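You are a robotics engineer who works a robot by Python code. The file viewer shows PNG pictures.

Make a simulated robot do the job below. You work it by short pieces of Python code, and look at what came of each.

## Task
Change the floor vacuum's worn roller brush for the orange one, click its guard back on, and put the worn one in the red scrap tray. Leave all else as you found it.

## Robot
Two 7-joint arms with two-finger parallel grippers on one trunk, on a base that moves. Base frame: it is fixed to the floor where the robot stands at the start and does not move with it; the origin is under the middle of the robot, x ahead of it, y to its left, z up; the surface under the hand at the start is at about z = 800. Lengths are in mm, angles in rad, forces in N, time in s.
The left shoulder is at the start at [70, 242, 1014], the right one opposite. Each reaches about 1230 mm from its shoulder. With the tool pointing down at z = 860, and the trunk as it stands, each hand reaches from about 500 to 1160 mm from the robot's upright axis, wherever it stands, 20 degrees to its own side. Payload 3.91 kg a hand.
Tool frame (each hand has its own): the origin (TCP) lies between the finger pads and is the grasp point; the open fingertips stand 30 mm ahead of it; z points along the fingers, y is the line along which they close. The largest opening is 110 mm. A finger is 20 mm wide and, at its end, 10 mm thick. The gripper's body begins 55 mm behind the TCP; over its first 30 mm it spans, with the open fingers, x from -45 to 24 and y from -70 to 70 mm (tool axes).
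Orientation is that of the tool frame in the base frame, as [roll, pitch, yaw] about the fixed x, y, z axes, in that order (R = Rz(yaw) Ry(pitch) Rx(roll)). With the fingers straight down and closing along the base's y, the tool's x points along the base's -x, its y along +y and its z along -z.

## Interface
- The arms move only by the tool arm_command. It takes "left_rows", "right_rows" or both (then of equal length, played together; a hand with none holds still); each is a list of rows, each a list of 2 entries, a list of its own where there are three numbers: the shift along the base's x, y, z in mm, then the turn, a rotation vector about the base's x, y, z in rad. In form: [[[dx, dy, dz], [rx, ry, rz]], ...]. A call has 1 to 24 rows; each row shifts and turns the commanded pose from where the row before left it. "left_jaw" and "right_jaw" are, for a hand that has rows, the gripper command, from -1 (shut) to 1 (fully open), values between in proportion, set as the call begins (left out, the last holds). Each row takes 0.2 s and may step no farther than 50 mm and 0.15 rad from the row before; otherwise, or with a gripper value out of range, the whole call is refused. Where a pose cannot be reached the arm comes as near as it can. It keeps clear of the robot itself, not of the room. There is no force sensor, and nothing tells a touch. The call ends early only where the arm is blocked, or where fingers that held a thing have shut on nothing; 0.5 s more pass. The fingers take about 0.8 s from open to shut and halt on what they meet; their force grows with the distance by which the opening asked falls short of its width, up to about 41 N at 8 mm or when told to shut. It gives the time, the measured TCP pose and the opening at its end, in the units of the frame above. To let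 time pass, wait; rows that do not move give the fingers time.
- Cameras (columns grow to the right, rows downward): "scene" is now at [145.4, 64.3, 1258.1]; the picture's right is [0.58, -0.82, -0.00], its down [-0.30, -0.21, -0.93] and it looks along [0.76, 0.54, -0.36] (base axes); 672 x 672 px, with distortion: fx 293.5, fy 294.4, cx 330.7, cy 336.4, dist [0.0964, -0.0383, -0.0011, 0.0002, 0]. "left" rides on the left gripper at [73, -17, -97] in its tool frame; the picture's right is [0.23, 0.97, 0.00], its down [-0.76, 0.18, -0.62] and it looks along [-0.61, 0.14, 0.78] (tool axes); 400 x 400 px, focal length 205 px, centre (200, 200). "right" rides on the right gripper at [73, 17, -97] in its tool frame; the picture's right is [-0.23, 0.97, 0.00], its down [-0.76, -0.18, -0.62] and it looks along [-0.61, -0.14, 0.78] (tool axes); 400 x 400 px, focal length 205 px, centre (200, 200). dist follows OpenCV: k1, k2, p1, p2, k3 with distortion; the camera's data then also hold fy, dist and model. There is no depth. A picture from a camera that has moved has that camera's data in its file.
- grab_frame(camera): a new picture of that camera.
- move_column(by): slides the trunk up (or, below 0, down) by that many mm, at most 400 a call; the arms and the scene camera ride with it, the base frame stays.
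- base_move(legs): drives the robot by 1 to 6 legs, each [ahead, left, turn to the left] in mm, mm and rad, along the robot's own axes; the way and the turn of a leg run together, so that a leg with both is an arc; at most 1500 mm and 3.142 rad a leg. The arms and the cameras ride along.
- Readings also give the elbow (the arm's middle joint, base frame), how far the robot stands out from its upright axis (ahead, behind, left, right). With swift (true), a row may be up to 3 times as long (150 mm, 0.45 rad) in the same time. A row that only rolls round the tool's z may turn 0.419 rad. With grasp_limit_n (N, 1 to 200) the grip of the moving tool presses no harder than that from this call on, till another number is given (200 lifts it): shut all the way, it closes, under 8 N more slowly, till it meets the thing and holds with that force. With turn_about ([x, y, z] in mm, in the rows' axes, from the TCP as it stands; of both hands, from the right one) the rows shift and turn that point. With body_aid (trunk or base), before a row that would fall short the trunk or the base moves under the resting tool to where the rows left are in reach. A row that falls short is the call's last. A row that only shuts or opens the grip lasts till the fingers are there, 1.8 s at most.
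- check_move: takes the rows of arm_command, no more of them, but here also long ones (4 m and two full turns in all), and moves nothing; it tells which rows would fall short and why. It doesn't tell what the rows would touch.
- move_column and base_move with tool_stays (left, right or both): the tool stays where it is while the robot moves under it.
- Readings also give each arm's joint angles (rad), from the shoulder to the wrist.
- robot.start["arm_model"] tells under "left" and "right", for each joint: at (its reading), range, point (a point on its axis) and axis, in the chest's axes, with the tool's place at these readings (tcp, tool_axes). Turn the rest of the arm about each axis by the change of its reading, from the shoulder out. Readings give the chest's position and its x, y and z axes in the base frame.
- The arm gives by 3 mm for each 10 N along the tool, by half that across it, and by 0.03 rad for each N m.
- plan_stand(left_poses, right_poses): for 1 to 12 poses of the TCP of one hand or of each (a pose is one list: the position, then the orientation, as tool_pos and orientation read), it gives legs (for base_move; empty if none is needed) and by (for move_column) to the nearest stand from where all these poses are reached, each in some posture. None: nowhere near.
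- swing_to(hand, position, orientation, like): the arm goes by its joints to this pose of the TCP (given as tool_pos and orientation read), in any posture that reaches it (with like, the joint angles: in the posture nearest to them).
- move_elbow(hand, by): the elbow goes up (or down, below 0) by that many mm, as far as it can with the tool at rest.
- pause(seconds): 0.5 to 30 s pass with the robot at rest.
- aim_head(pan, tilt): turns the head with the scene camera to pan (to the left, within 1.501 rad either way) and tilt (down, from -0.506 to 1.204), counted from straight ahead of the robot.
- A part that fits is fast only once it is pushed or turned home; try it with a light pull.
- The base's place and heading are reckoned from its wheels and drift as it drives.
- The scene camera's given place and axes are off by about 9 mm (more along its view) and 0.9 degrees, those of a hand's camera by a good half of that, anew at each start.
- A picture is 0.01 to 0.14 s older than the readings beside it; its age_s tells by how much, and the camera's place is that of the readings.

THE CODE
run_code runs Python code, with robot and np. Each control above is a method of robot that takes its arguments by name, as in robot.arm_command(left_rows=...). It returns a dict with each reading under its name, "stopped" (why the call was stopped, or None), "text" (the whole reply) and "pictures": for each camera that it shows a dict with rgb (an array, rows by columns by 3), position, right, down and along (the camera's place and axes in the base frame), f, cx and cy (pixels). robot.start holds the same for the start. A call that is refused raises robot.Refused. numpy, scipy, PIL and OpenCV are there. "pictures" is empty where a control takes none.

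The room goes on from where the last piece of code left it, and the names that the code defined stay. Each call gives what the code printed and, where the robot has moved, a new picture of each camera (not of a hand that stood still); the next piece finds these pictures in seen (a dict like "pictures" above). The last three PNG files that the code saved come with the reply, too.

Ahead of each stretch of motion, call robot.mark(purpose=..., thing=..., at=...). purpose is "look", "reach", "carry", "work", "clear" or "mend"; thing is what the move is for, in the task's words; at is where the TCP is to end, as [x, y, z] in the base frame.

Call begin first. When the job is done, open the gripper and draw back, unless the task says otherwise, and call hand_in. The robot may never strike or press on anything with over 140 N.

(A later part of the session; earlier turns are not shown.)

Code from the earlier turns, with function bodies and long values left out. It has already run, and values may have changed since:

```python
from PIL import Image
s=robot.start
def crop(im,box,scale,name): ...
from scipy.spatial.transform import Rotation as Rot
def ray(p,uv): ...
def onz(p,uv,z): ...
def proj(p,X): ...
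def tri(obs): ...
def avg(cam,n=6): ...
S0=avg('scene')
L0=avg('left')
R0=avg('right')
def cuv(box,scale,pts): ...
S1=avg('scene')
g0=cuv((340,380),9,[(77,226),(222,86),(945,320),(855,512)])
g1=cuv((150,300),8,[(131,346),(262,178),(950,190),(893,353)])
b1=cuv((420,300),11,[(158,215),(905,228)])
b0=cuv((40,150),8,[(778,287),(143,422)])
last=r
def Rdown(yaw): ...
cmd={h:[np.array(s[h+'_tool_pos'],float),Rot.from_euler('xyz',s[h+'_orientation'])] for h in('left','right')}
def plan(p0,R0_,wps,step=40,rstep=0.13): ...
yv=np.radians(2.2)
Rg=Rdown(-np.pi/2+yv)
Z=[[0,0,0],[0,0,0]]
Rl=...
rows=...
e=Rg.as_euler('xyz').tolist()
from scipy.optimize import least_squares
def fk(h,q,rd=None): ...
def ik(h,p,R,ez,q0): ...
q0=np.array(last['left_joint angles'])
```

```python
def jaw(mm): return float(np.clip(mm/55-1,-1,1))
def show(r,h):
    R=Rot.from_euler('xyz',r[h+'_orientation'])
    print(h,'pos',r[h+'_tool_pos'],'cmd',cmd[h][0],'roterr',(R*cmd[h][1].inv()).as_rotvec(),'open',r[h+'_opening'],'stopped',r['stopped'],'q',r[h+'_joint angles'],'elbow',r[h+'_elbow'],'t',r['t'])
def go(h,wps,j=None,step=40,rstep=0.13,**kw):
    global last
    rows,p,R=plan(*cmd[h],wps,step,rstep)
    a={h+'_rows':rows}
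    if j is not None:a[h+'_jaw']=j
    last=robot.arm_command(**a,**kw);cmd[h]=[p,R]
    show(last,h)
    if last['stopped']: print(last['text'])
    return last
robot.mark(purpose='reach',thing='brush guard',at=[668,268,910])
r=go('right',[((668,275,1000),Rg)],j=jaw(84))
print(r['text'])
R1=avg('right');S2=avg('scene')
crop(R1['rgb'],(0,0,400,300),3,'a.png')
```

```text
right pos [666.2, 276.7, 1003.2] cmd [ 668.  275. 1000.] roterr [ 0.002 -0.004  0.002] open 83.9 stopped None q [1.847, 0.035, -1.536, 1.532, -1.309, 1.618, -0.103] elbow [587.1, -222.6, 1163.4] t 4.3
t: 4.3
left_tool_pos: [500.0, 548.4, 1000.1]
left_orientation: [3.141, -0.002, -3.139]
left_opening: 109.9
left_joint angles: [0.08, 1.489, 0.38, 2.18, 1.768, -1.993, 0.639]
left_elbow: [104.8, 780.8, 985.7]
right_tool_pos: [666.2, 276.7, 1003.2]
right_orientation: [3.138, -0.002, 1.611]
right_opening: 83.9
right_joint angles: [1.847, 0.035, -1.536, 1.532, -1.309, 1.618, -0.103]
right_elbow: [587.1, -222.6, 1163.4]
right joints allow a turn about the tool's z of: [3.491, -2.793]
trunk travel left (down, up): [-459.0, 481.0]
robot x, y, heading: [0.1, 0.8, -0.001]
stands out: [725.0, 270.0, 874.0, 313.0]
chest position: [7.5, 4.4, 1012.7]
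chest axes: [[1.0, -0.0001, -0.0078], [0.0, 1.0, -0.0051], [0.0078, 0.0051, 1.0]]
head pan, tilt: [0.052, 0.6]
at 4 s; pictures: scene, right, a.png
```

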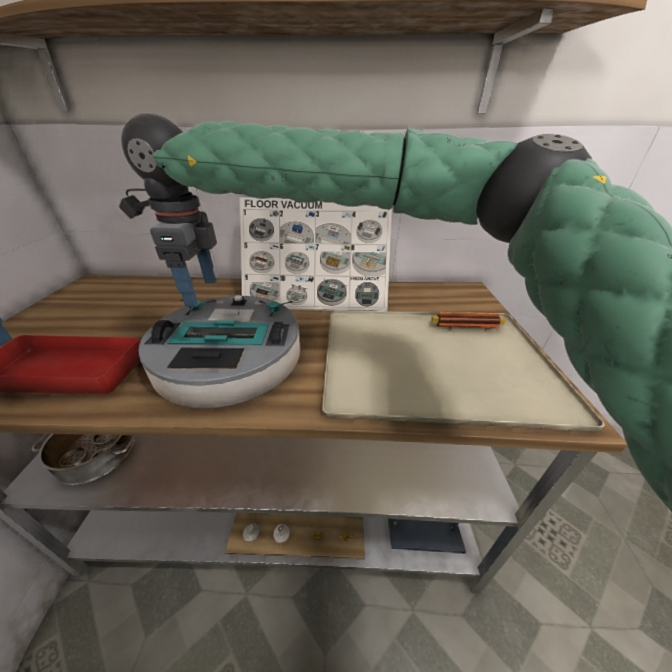

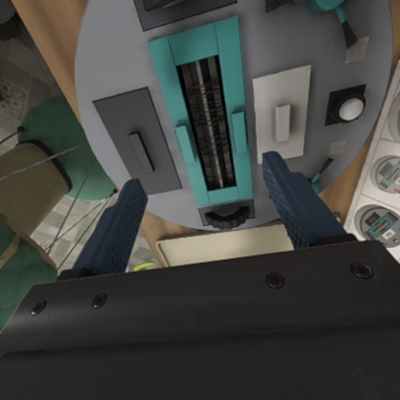

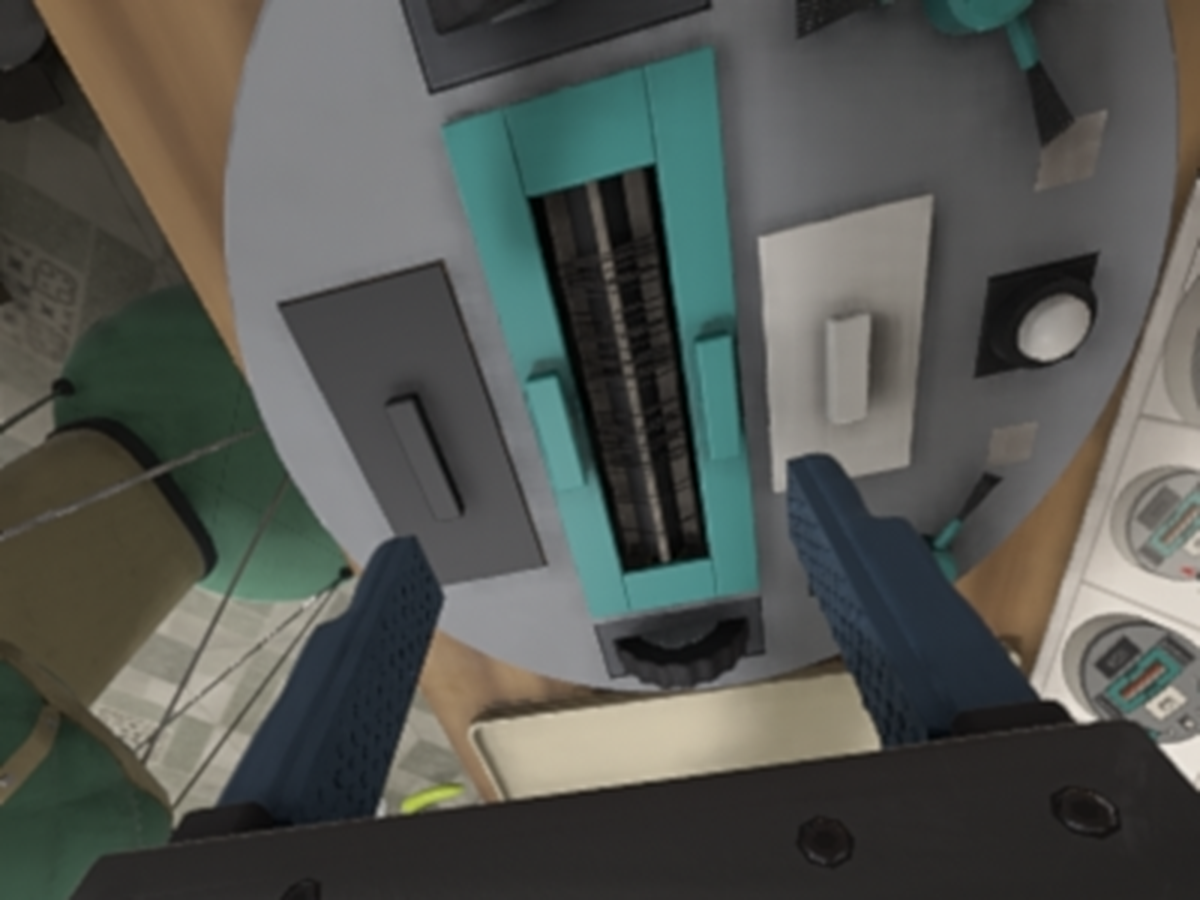

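```python
from PIL import ImageDraw
def tag(p,h,rd=None):
    rd=rd or last
    p['tp']=np.array(rd[h+'_tool_pos'],float);p['tR']=Rot.from_euler('xyz',rd[h+'_orientation']);p['open']=rd[h+'_opening'];return p
tag(R1,'right');tag(R0,'right',s);tag(L0,'left',s)
def overlay(p,box,scale,name,pts=(),lines=(),gamma=1.0):
    im=(255*(p['rgb']/255.)**gamma).astype(np.uint8)
    I=Image.fromarray(im).crop(box);I=I.resize((int(I.width*scale),int(I.height*scale)),Image.BICUBIC)
    d=ImageDraw.Draw(I)
    f=lambda X:(proj(p,X)+0.5-box[:2])*scale
    if len(pts):
        for u in f(pts): d.ellipse([u[0]-2,u[1]-2,u[0]+2,u[1]+2],fill='red')
    for l in lines: d.line([tuple(u) for u in f(l)],fill='yellow',width=1)
    I.save(name)
gR=cuv((0,0),3,[(443,127),(714,46),(757,590),(592,619)])
for a,b,c in zip(gR,g1,g0): print(tri([(R1,a),(S1,b),(S0,c)]))
for z in (875,880,885): 
    P=onz(R1,gR,z);print(z,P,P.mean(0))
print('ribs',onz(R1,cuv((0,0),3,[(526,382),(557,374),(584,485),(557,490),(697,341),(732,333),(740,454),(710,459)]),888))
def fingers(p,w=10):
    L=[]
    for sg in(-1,1):
        y=sg*p['open']/2
        L.append(p['tp']+p['tR'].apply([[w,y,-50],[w,y,30],[-w,y,30],[-w,y,-50]]))
        L.append(p['tp']+p['tR'].apply([[w,y,30],[w,y+sg*10,30],[w,y+sg*10,0]]))
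    return L
overlay(R1,(50,130,360,300),4,'a.png',lines=fingers(R1),gamma=.6)
overlay(R0,(30,130,400,300),3.5,'b.png',lines=fingers(R0),gamma=.6)
overlay(S2,(140,230,260,350),8,'c.png',lines=fingers(R1),gamma=.8)
```

```text
(array([634.318, 360.703, 872.584]), [array([-7.1, -7.8]), array([3.8, 0.5]), array([ 0.6, -0.9])])
(array([712.484, 363.394, 874.371]), [array([-6.1, -8.6]), array([3.6, 0.3]), array([ 0.3, -1.2])])
(array([718.193, 174.805, 876.407]), [array([-3.1, -3.1]), array([ 2. , -0.5]), array([-0. , -1.7])])
(array([641.434, 171.554, 875.01 ]), [array([-3.2, -3.2]), array([ 2.5, -0.4]), array([ 0.2, -2. ])])
875 [[638.91  354.473 875.   ]
 [716.808 357.354 875.   ]
 [722.406 167.531 875.   ]
 [644.746 164.89  875.   ]] [680.717 261.062 875.   ]
880 [[639.901 354.364 880.   ]
 [716.056 357.18  880.   ]
 [721.529 171.602 880.   ]
 [645.606 169.021 880.   ]] [680.773 263.042 880.   ]
885 [[640.891 354.255 885.   ]
 [715.305 357.007 885.   ]
 [720.652 175.673 885.   ]
 [646.466 173.151 885.   ]] [680.828 265.022 885.   ]
ribs [[645.582 283.418 888.   ]
 [656.567 284.055 888.   ]
 [657.038 241.541 888.   ]
 [646.473 241.412 888.   ]
 [704.04  285.836 888.   ]
 [715.45  286.186 888.   ]
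 [715.962 243.102 888.   ]
 [704.958 243.195 888.   ]]
at 4 s; pictures: a.png, b.png, c.png
```

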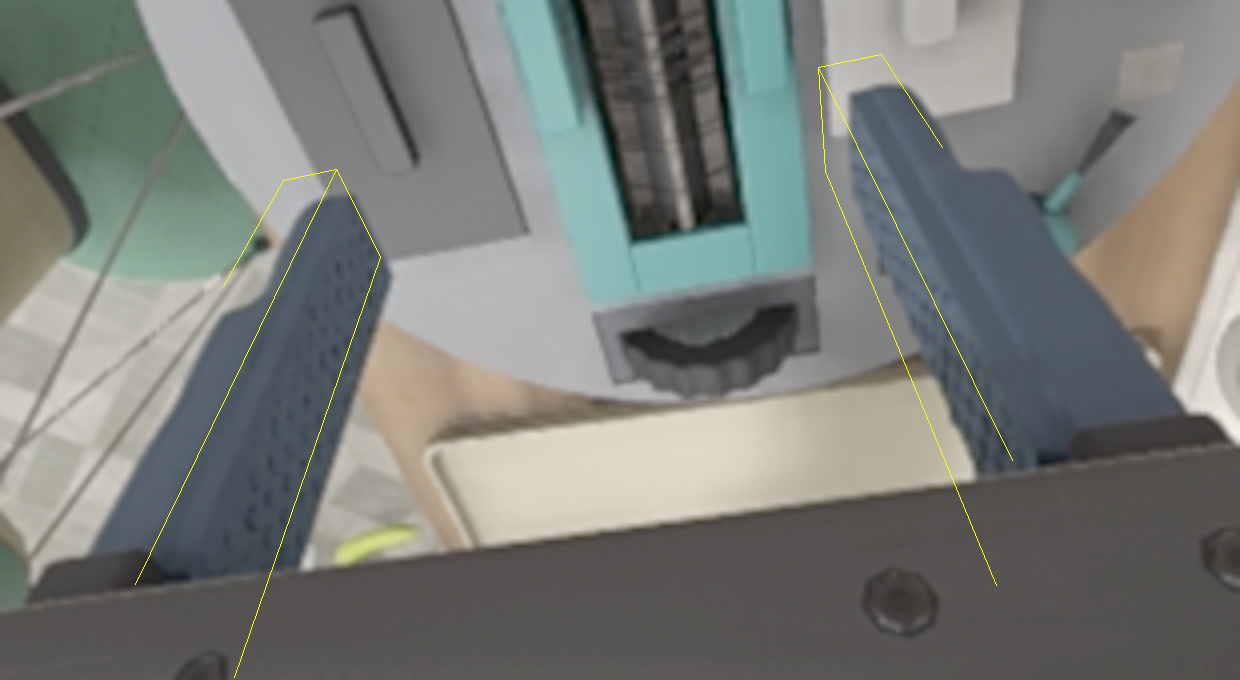

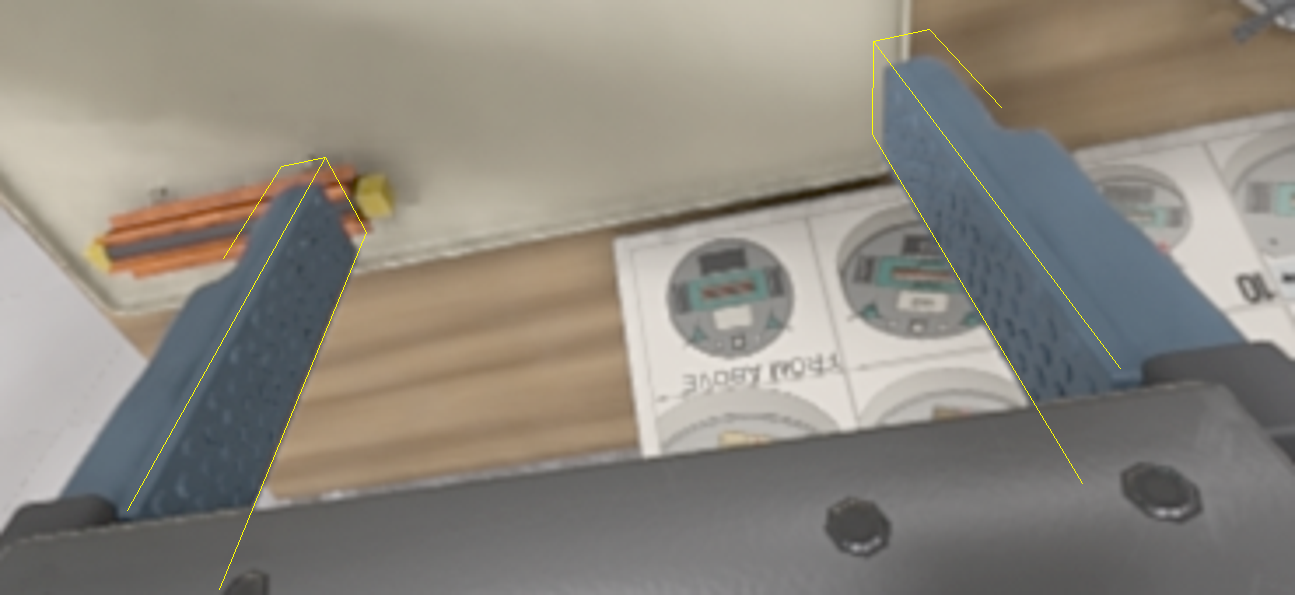

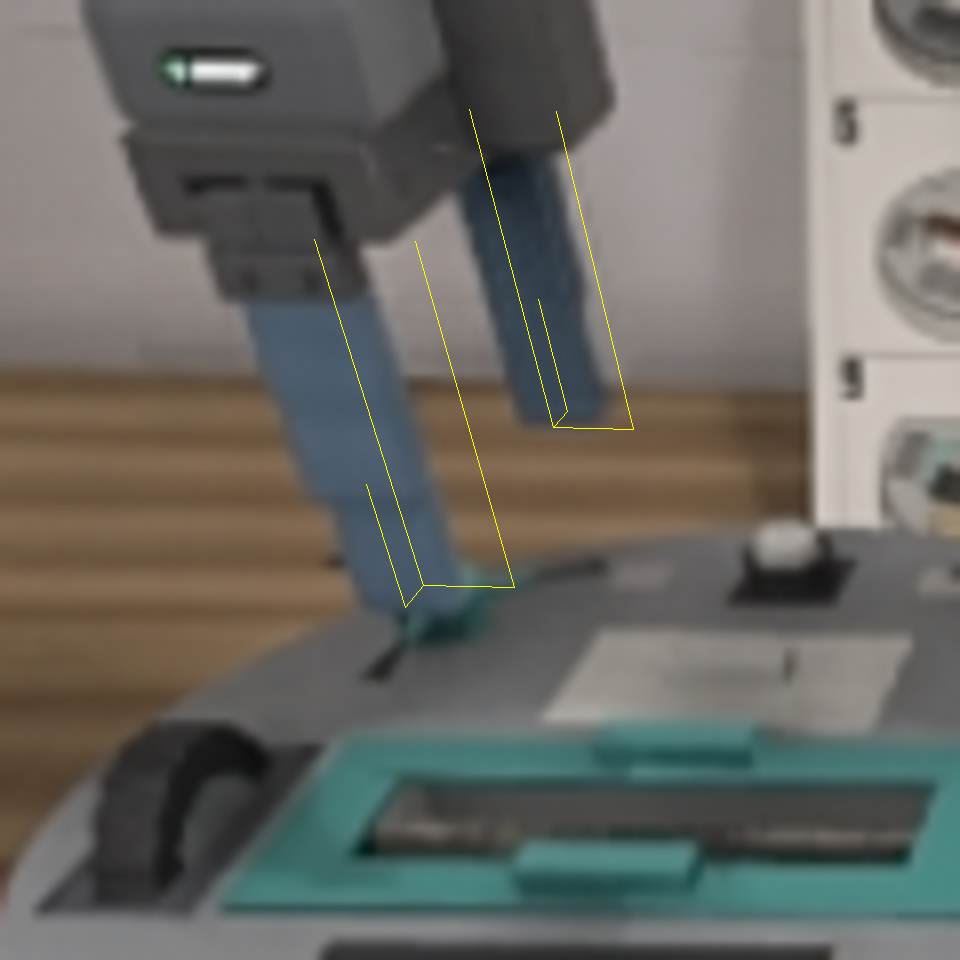

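```python
for p in (R0,R1,L0):
    print(p['tR'].inv().apply(p['position']-p['tp']),p['tR'].inv().apply([p['right'],p['down'],p['along']]).round(4).tolist())
def multi(items,name,gamma=.7):
    ims=[]
    for p,box,sc in items:
        im=(255*(p['rgb']/255.)**gamma).astype(np.uint8)
        I=Image.fromarray(im).crop(box);I=I.resize((int(I.width*sc),int(I.height*sc)),Image.BICUBIC)
        d=ImageDraw.Draw(I)
        for x in range((box[0]//10+1)*10,box[2],10):
            d.text(((x+.5-box[0])*sc-8,0),str(x),fill='yellow')
            for y in range((box[1]//10+1)*10,box[3],10):
                u,v=(x+.5-box[0])*sc,(y+.5-box[1])*sc
                d.line([u-2,v,u+2,v],fill='yellow');d.line([u,v-2,u,v+2],fill='yellow')
        for y in range((box[1]//10+1)*10,box[3],10): d.text((0,(y+.5-box[1])*sc-5),str(y),fill='yellow')
        ims.append(I)
    W=Image.new('RGB',(sum(i.width+6 for i in ims),max(i.height for i in ims)));x=0
    for i in ims: W.paste(i,(x,0));x+=i.width+6
    W.save(name)
multi([(R1,(105,165,165,225),10),(R1,(245,140,305,200),10)],'a.png')
multi([(R0,(90,170,150,230),10),(R0,(265,135,325,195),10)],'b.png')
multi([(L0,(75,125,135,185),10),(L0,(250,160,310,220),10)],'c.png')
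```

```text
[ 73.107  17.115 -97.427] [[-0.2264, 0.9741, -0.0002], [-0.7625, -0.1774, -0.6222], [-0.6062, -0.1407, 0.7828]]
[ 72.348  20.258 -95.183] [[-0.2256, 0.9742, -0.0021], [-0.7601, -0.1774, -0.6251], [-0.6093, -0.1394, 0.7806]]
[ 71.639 -15.857 -97.038] [[0.2253, 0.9744, -0.0002], [-0.7628, 0.1762, -0.6222], [-0.6062, 0.1404, 0.7829]]
at 4 s; pictures: a.png, b.png, c.png
```

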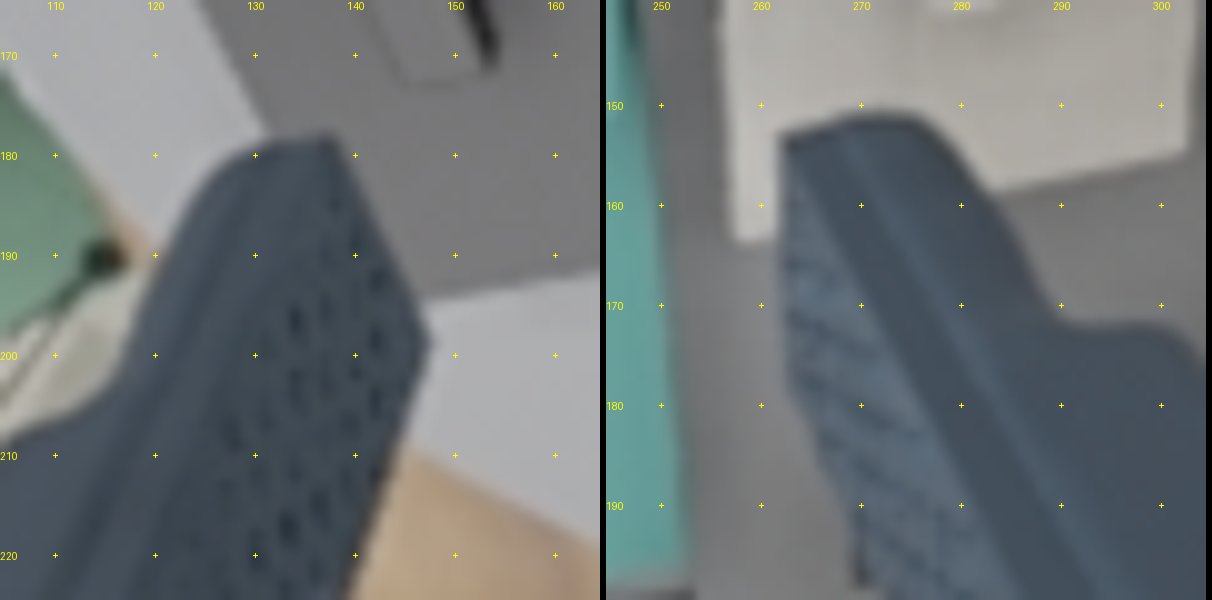

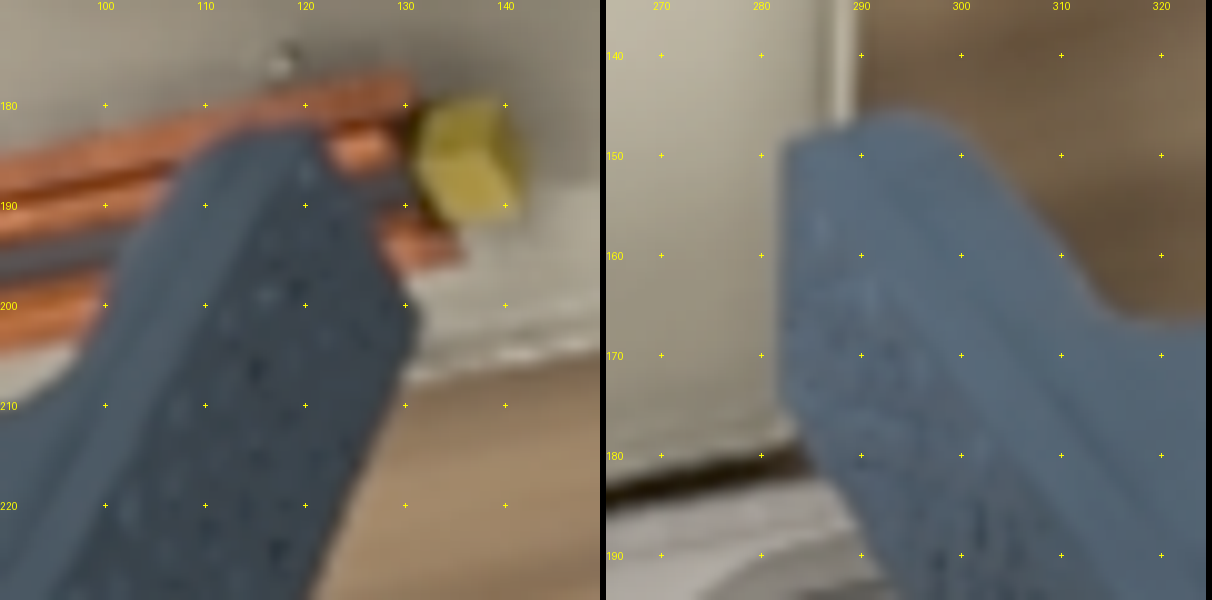

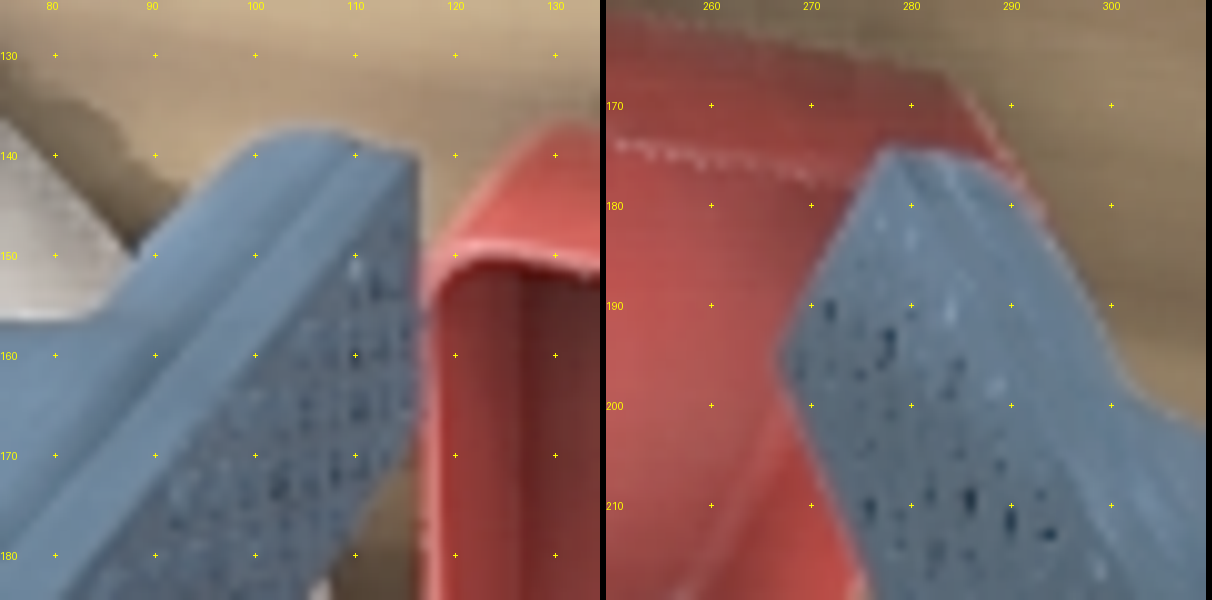

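```python
MOUNT={'right':(np.array([73,17,-97.]),Rot.from_matrix(np.array([[-0.2264,0.9741,0],[-0.7625,-0.1774,-0.6222],[-0.6062,-0.1407,0.7828]]).T)),
       'left':(np.array([73,-17,-97.]),Rot.from_matrix(np.array([[0.2264,0.9741,0],[-0.7625,0.1774,-0.6222],[-0.6062,0.1407,0.7828]]).T))}
def camR(p): return Rot.from_matrix(np.array([p['right'],p['down'],p['along']]).T)
def tag(p,h,rd=None):
    p['cam']=h
    if h!='scene':
        rd=rd or last
        p['tR']=camR(p)*MOUNT[h][1].inv();p['tp']=p['position']-p['tR'].apply(MOUNT[h][0]);p['open']=rd[h+'_opening']
    return p
tag(R1,'right');tag(R0,'right',s);tag(L0,'left',s)
for p in(S0,S1,S2):tag(p,'scene')
print(R1['tp'],R0['tp'],L0['tp'])
CAL={k:np.zeros(6) for k in('scene','right','left')}
def C(p,cal=None):
    c=(cal or CAL)[p['cam']];R=camR(p);q=dict(p)
    q['position']=p['position']+R.apply(c[:3]);M=(R*Rot.from_rotvec(c[3:])).as_matrix()
    q['right'],q['down'],q['along']=M.T;return q
def tips(p): 
    o=p['open']/2;return p['tp']+p['tR'].apply([[10,-o,30],[-10,-o,30],[10,o,30],[-10,o,30]])
KNOWN=[(R1,tips(R1),[(138,177.5),(147.8,199),(261.7,152.7),(262.5,178)],.7),
       (R0,tips(R0),[(121,181.3),(131.8,201.5),(282,148.5),(281.6,174.5)],.7),
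       (L0,tips(L0),[(116.3,139.8),(116.7,166),(277.3,173.8),(266.3,195)],.7)]
o=R1['open']/2
KNOWN.append((S2,R1['tp']+R1['tR'].apply([[10,o,30],[-10,o,30],[0,-o-9,30]]),cuv((140,230),8,[(520,426),(600,428),(410,610)]),1.))
FEAT={}
for i in range(4):FEAT['g%d'%i]=[(R1,gR[i]),(S1,g1[i]),(S0,g0[i])]
for i in range(2):FEAT['b%d'%i]=[(R0,b0[i]),(S1,b1[i])]
FEAT['lid']=[(S1,cuv((150,300),8,[(241,384)])[0]),(L0,cuv((0,80),3,[(32,297)])[0]),(S0,cuv((340,380),9,[(165,298)])[0]),(R1,cuv((0,0),3,[(443,261)])[0])]
FEAT['lid2']=[(S1,cuv((150,300),8,[(128,546)])[0]),(S0,cuv((340,380),9,[(40,438)])[0]),(R1,cuv((0,0),3,[(279,303)])[0])]
FEAT['lid3']=[(S1,cuv((150,300),8,[(748,388)])[0]),(S0,cuv((340,380),9,[(678,497)])[0]),(R1,cuv((0,0),3,[(545,565)])[0])]
FEAT['bat1']=[(S1,cuv((150,300),8,[(514,73)])[0]),(S0,cuv((340,380),9,[(476,36)])[0]),(R1,cuv((0,0),3,[(933,195)])[0])]
FEAT['bat2']=[(S1,cuv((150,300),8,[(826,77)])[0]),(S0,cuv((340,380),9,[(810,138)])[0]),(R1,cuv((0,0),3,[(909,464)])[0])]
FEAT['cream']=[(S1,cuv((0,150),2,[(645,522)])[0]),(R1,cuv((0,0),3,[(472,728)])[0])]
def bundle(verbose=True):
    names=list(FEAT);X0=np.array([tri(FEAT[n])[0] for n in names])
    sig={'scene':np.r_[6,6,9,[.011]*3],'right':np.r_[3,3,5,[.006]*3],'left':np.r_[3,3,5,[.006]*3]}
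    def f(x):
        cal={k:x[6*i:6*i+6]*sig[k] for i,k in enumerate(sig)};X=x[18:].reshape(-1,3);res=[x[:18]];cache={}
        def cc(p):
            if id(p) not in cache:cache[id(p)]=C(p,cal)
            return cache[id(p)]
        for p,P,uv,sg in KNOWN:res.append(((proj(cc(p),P)-np.array(uv))/sg).ravel())
        for n,P in zip(names,X):
            for p,uv in FEAT[n]:res.append((proj(cc(p),P)[0]-uv)/.8)
        return np.concatenate(res)
    o=least_squares(f,np.r_[np.zeros(18),X0.ravel()],loss='soft_l1',f_scale=2)
    for i,k in enumerate(sig):CAL[k]=o.x[6*i:6*i+6]*sig[k]
    X=dict(zip(names,o.x[18:].reshape(-1,3)))
    if verbose:
        print(CAL,o.cost)
        for p,P,uv,sg in KNOWN:print('known',np.round(proj(C(p),P)-np.array(uv),1).tolist())
        for n in names:print(n,X[n].round(1),[np.round(proj(C(p),X[n])[0]-uv,1).tolist() for p,uv in FEAT[n]])
    return X
X=bundle()
overlay(C(S1),(345,200,455,280),9,'a.png',lines=fingers(R0))
overlay(C(S0),(190,300,290,390),9,'b.png',lines=fingers(L0))
overlay(C(S0),(570,310,660,400),9,'c.png',lines=fingers(R0))
```

```text
[ 669.665  275.797 1001.663] [ 735.094  -85.478 1041.927] [ 500.86   549.193 1000.729]
{'scene': array([ 6.523, -2.45 , 10.569, -0.005,  0.001,  0.003]), 'right': array([ 0.348, -4.382,  3.682,  0.004, -0.003, -0.005]), 'left': array([ 2.209,  0.299,  3.309, -0.002, -0.006, -0.001])} 15.188378771724047
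known [[0.1, -0.2], [1.0, 0.4], [-0.8, -0.4], [-0.3, 0.4]]
known [[-0.1, -0.6], [1.1, 0.8], [-0.1, -0.4], [-0.1, 0.4]]
known [[0.1, -0.5], [0.4, 0.6], [0.2, -0.4], [-0.7, 0.4]]
known [[-0.6, -0.7], [-0.5, -0.8], [-0.0, -0.9]]
g0 [638.7 356.6 871.5] [[-0.2, -0.2], [0.4, 0.1], [0.4, -0.2]]
g1 [715.8 359.5 872.4] [[-0.1, -0.1], [0.5, 0.2], [-0.0, -0.4]]
g2 [722.  172.1 871.7] [[0.2, 0.2], [-0.5, 0.0], [0.0, 0.4]]
g3 [645.3 169.2 871.6] [[0.1, 0.1], [-0.4, 0.0], [0.2, 0.1]]
b0 [ 842.4 -232.5  820. ] [[-0.4, 0.2], [-0.6, 0.2]]
b1 [ 845.7 -402.6  819.1] [[-0.1, 0.1], [-0.1, 0.1]]
lid [626.8 324.5 869.6] [[0.3, 0.2], [-0.4, 0.1], [0.4, 0.3], [-0.2, -0.6]]
lid2 [568.1 322.4 869. ] [[0.3, -0.1], [0.5, 0.2], [-0.3, -0.2]]
lid3 [630.6 201.8 869.7] [[-0.2, 0.3], [-0.0, -0.1], [0.2, 0.2]]
bat1 [778.1 313.9 872.4] [[0.2, 0.0], [-0.3, -0.1], [0.0, 0.0]]
bat2 [782.6 222.9 870.6] [[-0.2, 0.4], [-0.3, 0.1], [0.2, 0.3]]
cream [531.9  36.2 808.9] [[0.1, -0.1], [-0.2, -0.2]]
at 4 s; pictures: a.png, b.png, c.png
```

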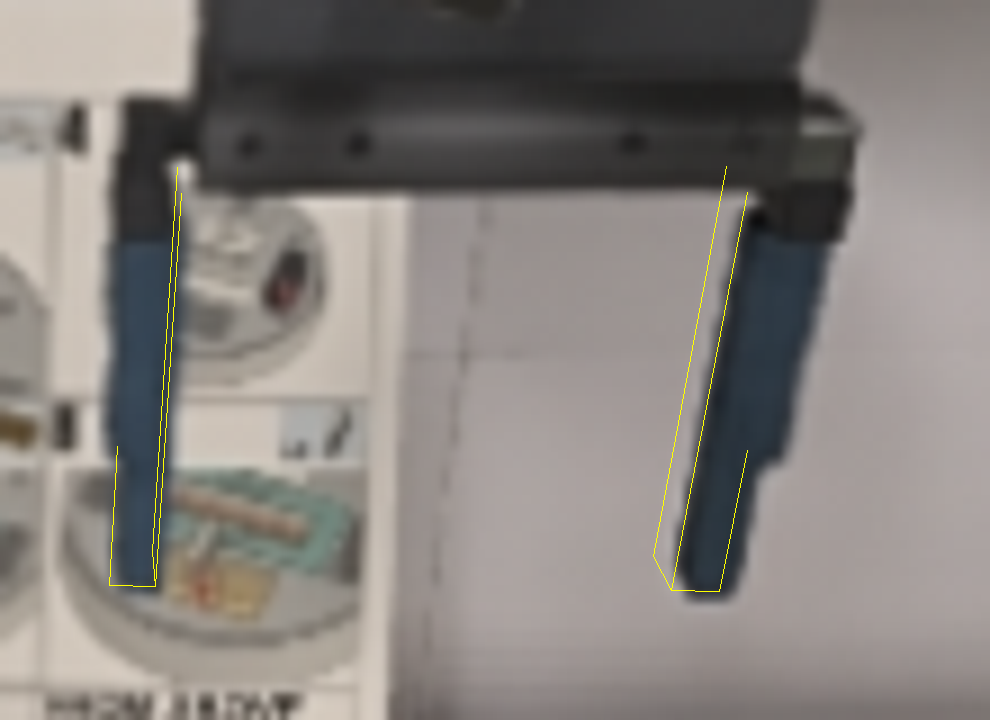

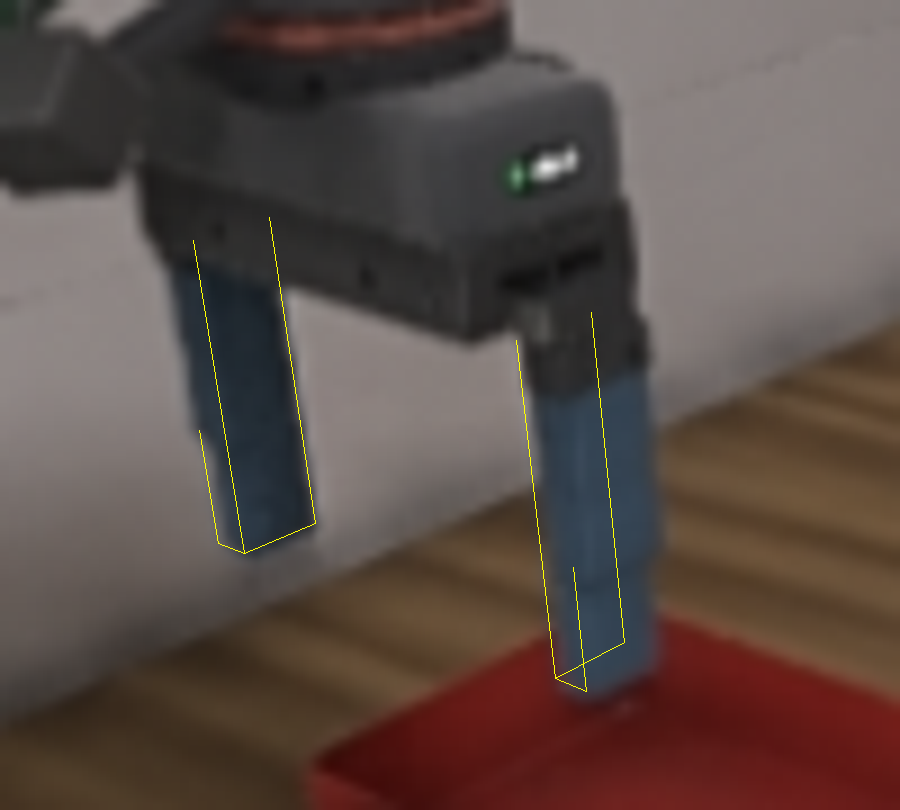

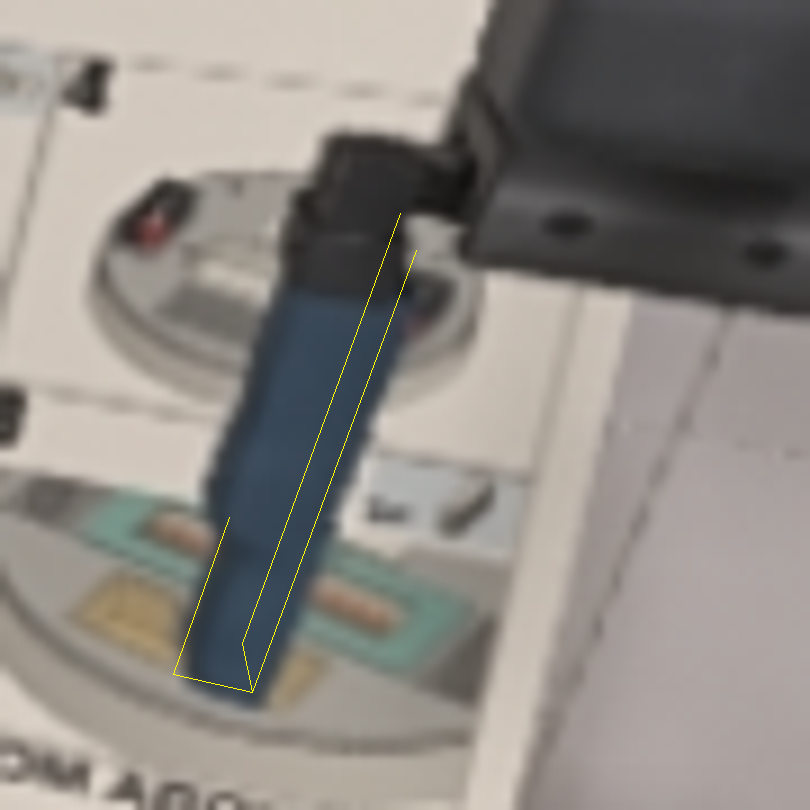

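```python
def T(p,pts): return p['tp']+p['tR'].apply(pts)
KNOWN.append((S1,T(R0,[[10,60,30],[10,-60,30]]),cuv((345,200),9,[(141,592),(708,600)]),.8))
KNOWN.append((S0,T(L0,[[0,55,30],[0,-64,30]]),cuv((190,300),9,[(284,545),(622,687)]),.8))
KNOWN.append((S0,T(R0,[[10,55,30]]),cuv((570,310),9,[(262,710)]),.8))
X=bundle(False);print(CAL,np.mean([X['g%d'%i] for i in range(4)],0))
Rg=Rdown(-np.pi/2+np.radians(2.0))
r=go('right',[((680.5,264,935),Rg)],j=jaw(90),step=25)
R2=tag(avg('right'),'right');S3=tag(avg('scene'),'scene');print(R2['tp'])
G=[X['g%d'%i] for i in (0,1,2,3,0)]
overlay(C(R2),(40,0,380,290),4,'a.png',lines=[G],gamma=.8)
```

```text
{'scene': array([ 4.632, -6.402, 11.659, -0.009,  0.002,  0.001]), 'right': array([ 0.238, -4.231,  3.573,  0.005, -0.002, -0.005]), 'left': array([ 2.324,  0.158,  3.262, -0.003, -0.006, -0.002])} [680.54  264.96  872.884]
right pos [678.7, 264.2, 938.6] cmd [680.5 264.  935. ] roterr [ 0.    -0.002  0.005] open 89.9 stopped None q [1.784, 0.058, -1.585, 1.562, -1.368, 1.567, -0.108] elbow [601.8, -239.5, 1130.8] t 6.1
[681.027 264.607 937.888]
at 6 s; pictures: scene, right, a.png
```

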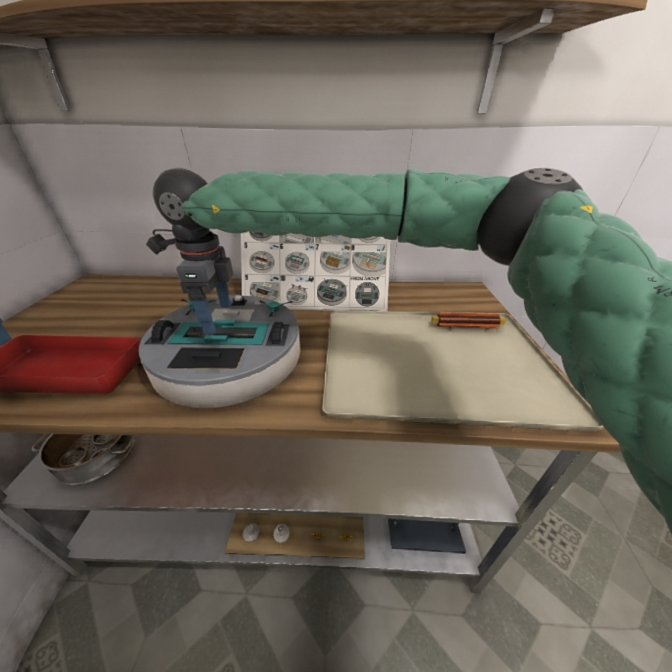

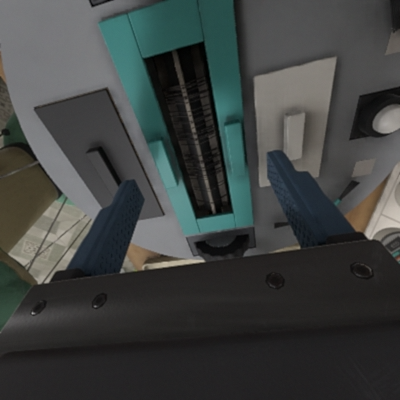

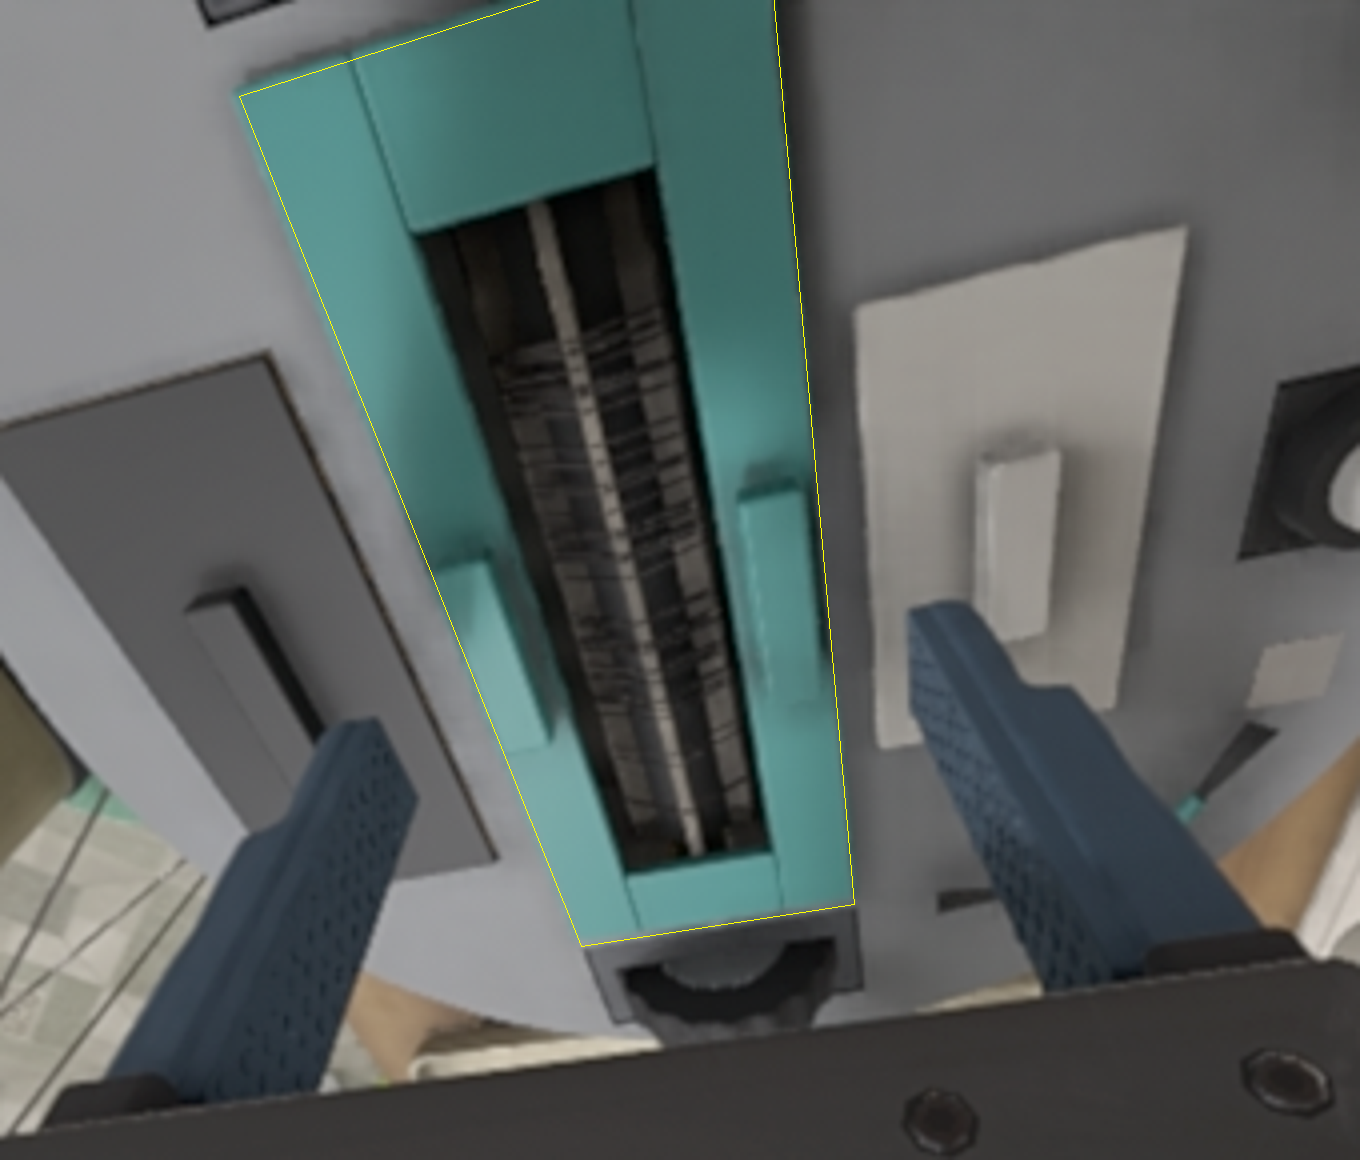

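```python
u2=lambda x,y:cuv((40,0),4,[(x,y)])[0]
u1=lambda x,y:cuv((0,0),3,[(x,y)])[0]
FEAT['g0'].append((R2,u2(234,92)));FEAT['g2'].append((R2,u2(855,905)));FEAT['g3'].append((R2,u2(582,946)))
FEAT['lid'].append((R2,u2(268,353)));FEAT['lid3'].append((R2,u2(497,859)));FEAT['bat1'].append((R2,u2(1186,226)));FEAT['bat2'].append((R2,u2(1115,706)))
FEAT['w0']=[(R1,u1(527,198)),(R2,u2(414,235))];FEAT['w1']=[(R1,u1(656,164)),(R2,u2(656,164))]
FEAT['w2']=[(R1,u1(711,558)),(R2,u2(774,851))];FEAT['w3']=[(R1,u1(623,573)),(R2,u2(625,874))]
FEAT['r0']=[(R1,u1(526,382)),(R2,u2(432,572))];FEAT['r1']=[(R1,u1(557,374)),(R2,u2(486,561))];FEAT['r2']=[(R1,u1(584,485)),(R2,u2(550,742))]
FEAT['r4']=[(R1,u1(697,341)),(R2,u2(741,501))];FEAT['r5']=[(R1,u1(732,333)),(R2,u2(803,488))]
FEAT['r1'].append((S2,cuv((140,230),8,[(534,841)])[0]));FEAT['r2'].append((S2,cuv((140,230),8,[(699,843)])[0]));FEAT['r5'].append((S2,cuv((140,230),8,[(603,722)])[0]))
X=bundle()
print(np.mean([X['g%d'%i] for i in range(4)],0))
```

```text
{'scene': array([ 4.17 , -6.166, 11.297, -0.009,  0.002,  0.001]), 'right': array([ 0.747, -3.386,  3.786,  0.011, -0.005, -0.008]), 'left': array([ 2.218,  0.222,  3.294, -0.002, -0.006, -0.001])} 24.110034919630447
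known [[-0.0, -0.5], [0.9, 0.3], [-0.9, -0.4], [-0.3, 0.5]]
known [[-0.1, -0.8], [1.0, 0.7], [-0.2, -0.4], [-0.2, 0.5]]
known [[0.1, -0.6], [0.4, 0.5], [0.2, -0.4], [-0.7, 0.4]]
known [[0.0, -0.6], [0.2, -0.6], [0.7, -0.5]]
known [[0.1, -0.2], [-0.2, -0.3]]
known [[0.2, -0.5], [0.3, -1.3]]
known [[-0.0, -0.3]]
g0 [638.2 357.5 872.6] [[-0.7, -0.4], [0.2, -0.0], [0.5, -0.2], [0.3, 0.1]]
g1 [715.6 360.3 872.8] [[-0.2, -0.1], [0.5, 0.1], [0.1, -0.3]]
g2 [722.  173.6 872.5] [[0.4, 0.5], [-0.5, -0.1], [-0.1, 0.5], [-0.1, -0.1]]
g3 [645.8 170.6 872.2] [[0.4, 0.2], [-0.4, -0.0], [0.1, 0.2], [-0.2, -0.1]]
b0 [ 838.9 -230.2  823.5] [[-0.2, 0.1], [-0.3, 0.1]]
b1 [ 842.5 -398.6  822.7] [[-0.0, 0.0], [-0.0, 0.0]]
lid [626.5 325.1 870.5] [[0.4, 0.2], [-0.4, 0.2], [0.7, 0.4], [-0.3, -0.5], [0.0, -0.1]]
lid2 [568.1 323.1 870. ] [[0.3, -0.1], [0.8, 0.2], [-0.4, -0.3]]
lid3 [631.  203.6 869.9] [[-0.4, 0.4], [-0.3, 0.1], [0.2, -0.3], [0.2, 0.6]]
bat1 [777.4 315.1 872.5] [[0.1, 0.1], [-0.3, 0.2], [-0.5, -0.3], [0.4, 0.3]]
bat2 [781.8 224.3 870.8] [[-0.4, 0.5], [-0.5, 0.5], [-0.1, 0.2], [0.4, 0.2]]
cream [532.9  38.1 809. ] [[-0.1, 0.0], [0.1, 0.1]]
w0 [658.1 336.4 874. ] [[0.0, -0.1], [-0.0, 0.1]]
w1 [696.7 338.1 882.2] [[0.2, -0.2], [-0.1, 0.1]]
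w2 [702.7 192.1 867.6] [[-0.2, -0.0], [0.1, 0.0]]
w3 [663.2 193.  869.9] [[-0.4, -0.1], [0.3, 0.1]]
r0 [645.  286.3 882.1] [[-0.2, -0.3], [0.1, 0.2]]
r1 [655.8 286.3 881.6] [[-0.3, 0.2], [0.4, 0.1], [-0.9, 0.3]]
r2 [656.9 244.3 881.3] [[0.1, -0.3], [0.2, 0.5], [-0.6, 0.6]]
r4 [703.6 288.4 880.8] [[-0.2, -0.1], [0.2, 0.1]]
r5 [714.7 288.8 881.2] [[-0.5, 0.0], [0.3, -0.0], [0.0, -0.1]]
[680.385 265.484 872.527]
at 6 s; pictures: none, as the robot has not moved
```

```python
robot.mark(purpose='reach',thing='brush guard',at=[680.4,265.5,904])
r=go('right',[((680.2,265.2,902),Rg)],step=14)
R3=tag(avg('right',3),'right');print(R3['tp'])
overlay(C(R3),(40,30,380,290),3,'a.png',lines=[[X['g%d'%i] for i in (0,1,2,3,0)]],gamma=.8)
```

```text
right pos [679.3, 265.1, 905.7] cmd [680.2 265.2 902. ] roterr [ 0.    -0.004  0.005] open 89.9 stopped None q [1.752, 0.058, -1.611, 1.574, -1.401, 1.536, -0.099] elbow [604.9, -237.7, 1111.1] t 7.0
[680.565 265.381 905.269]
at 7 s; pictures: scene, right, a.png
```

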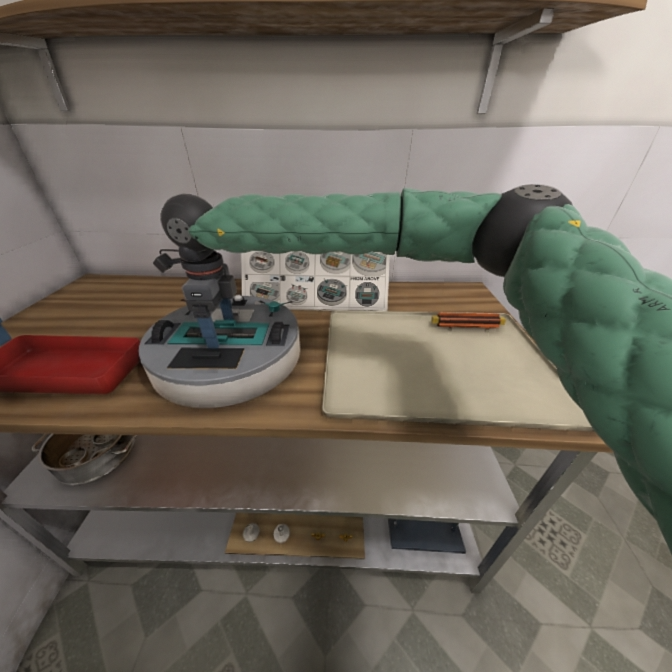

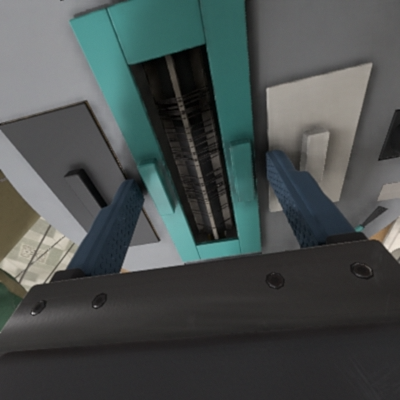

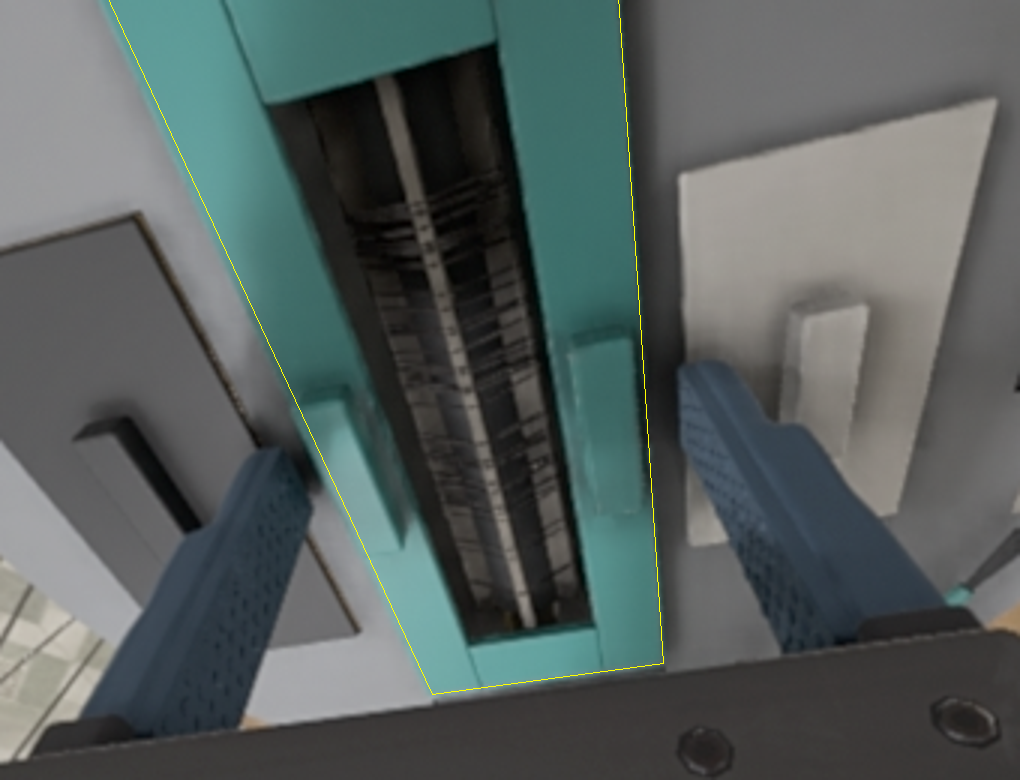

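```python
r=go('right',[((680.2,265.2,901),Rg)],j=-1)
R4=tag(avg('right',4),'right');print(R4['tp'])
S4=tag(avg('scene',4),'scene')
overlay(C(R4),(40,30,380,290),3,'a.png',lines=[[X['g%d'%i] for i in (0,1,2,3,0)]],gamma=.8)
```

```text
right pos [678.8, 265.2, 905.5] cmd [680.2 265.2 901. ] roterr [ 0.    -0.005  0.003] open 76.7 stopped None q [1.752, 0.058, -1.611, 1.576, -1.403, 1.536, -0.098] elbow [604.9, -237.7, 1111.1] t 8.0
[679.89  264.309 903.016]
at 8 s; pictures: scene, right, a.png
```

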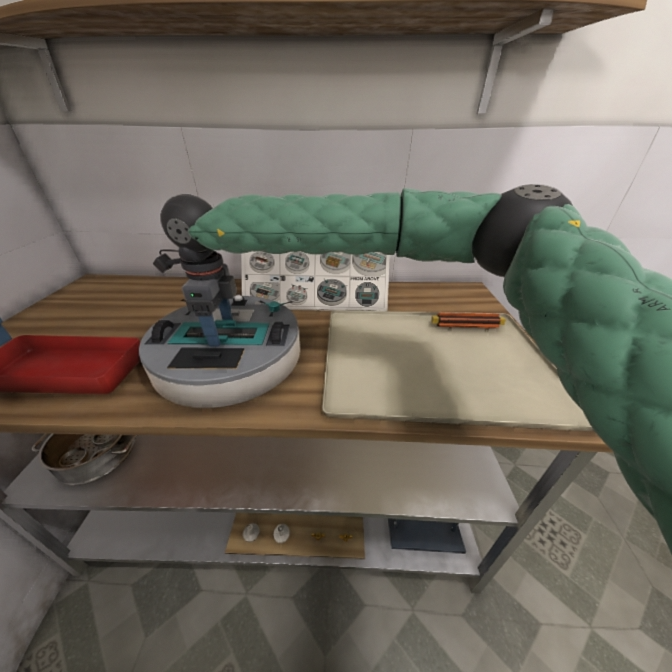

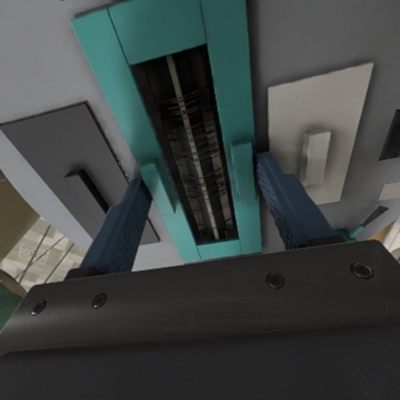

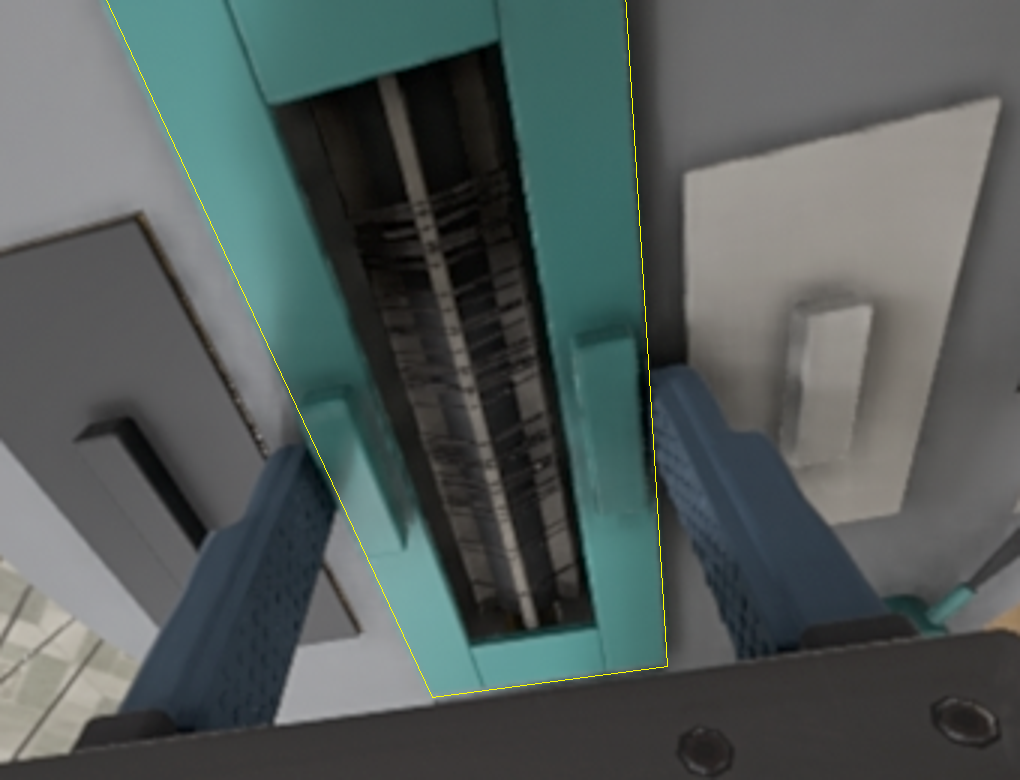

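```python
robot.mark(purpose='work',thing='brush guard',at=[680.2,265.2,920])
r=go('right',[((680.2,265.2,919),Rg)],step=4.5)
R5=tag(avg('right',4),'right');print(R5['tp'])
S5=tag(avg('scene',4),'scene')
overlay(C(R5),(40,30,380,290),3,'a.png',lines=[[X['g%d'%i] for i in (0,1,2,3,0)]],gamma=.8)
multi([(S4,(130,290,310,410),4),(S5,(130,290,310,410),4)],'b.png',gamma=.8)
```

```text
right pos [680.2, 265.4, 920.5] cmd [680.2 265.2 919. ] roterr [-0.003 -0.006 -0.002] open 69.7 stopped None q [1.768, 0.056, -1.599, 1.567, -1.388, 1.553, -0.094] elbow [603.6, -234.4, 1118.9] t 9.4
[680.291 265.544 921.052]
at 9 s; pictures: scene, right, a.png, b.png
```

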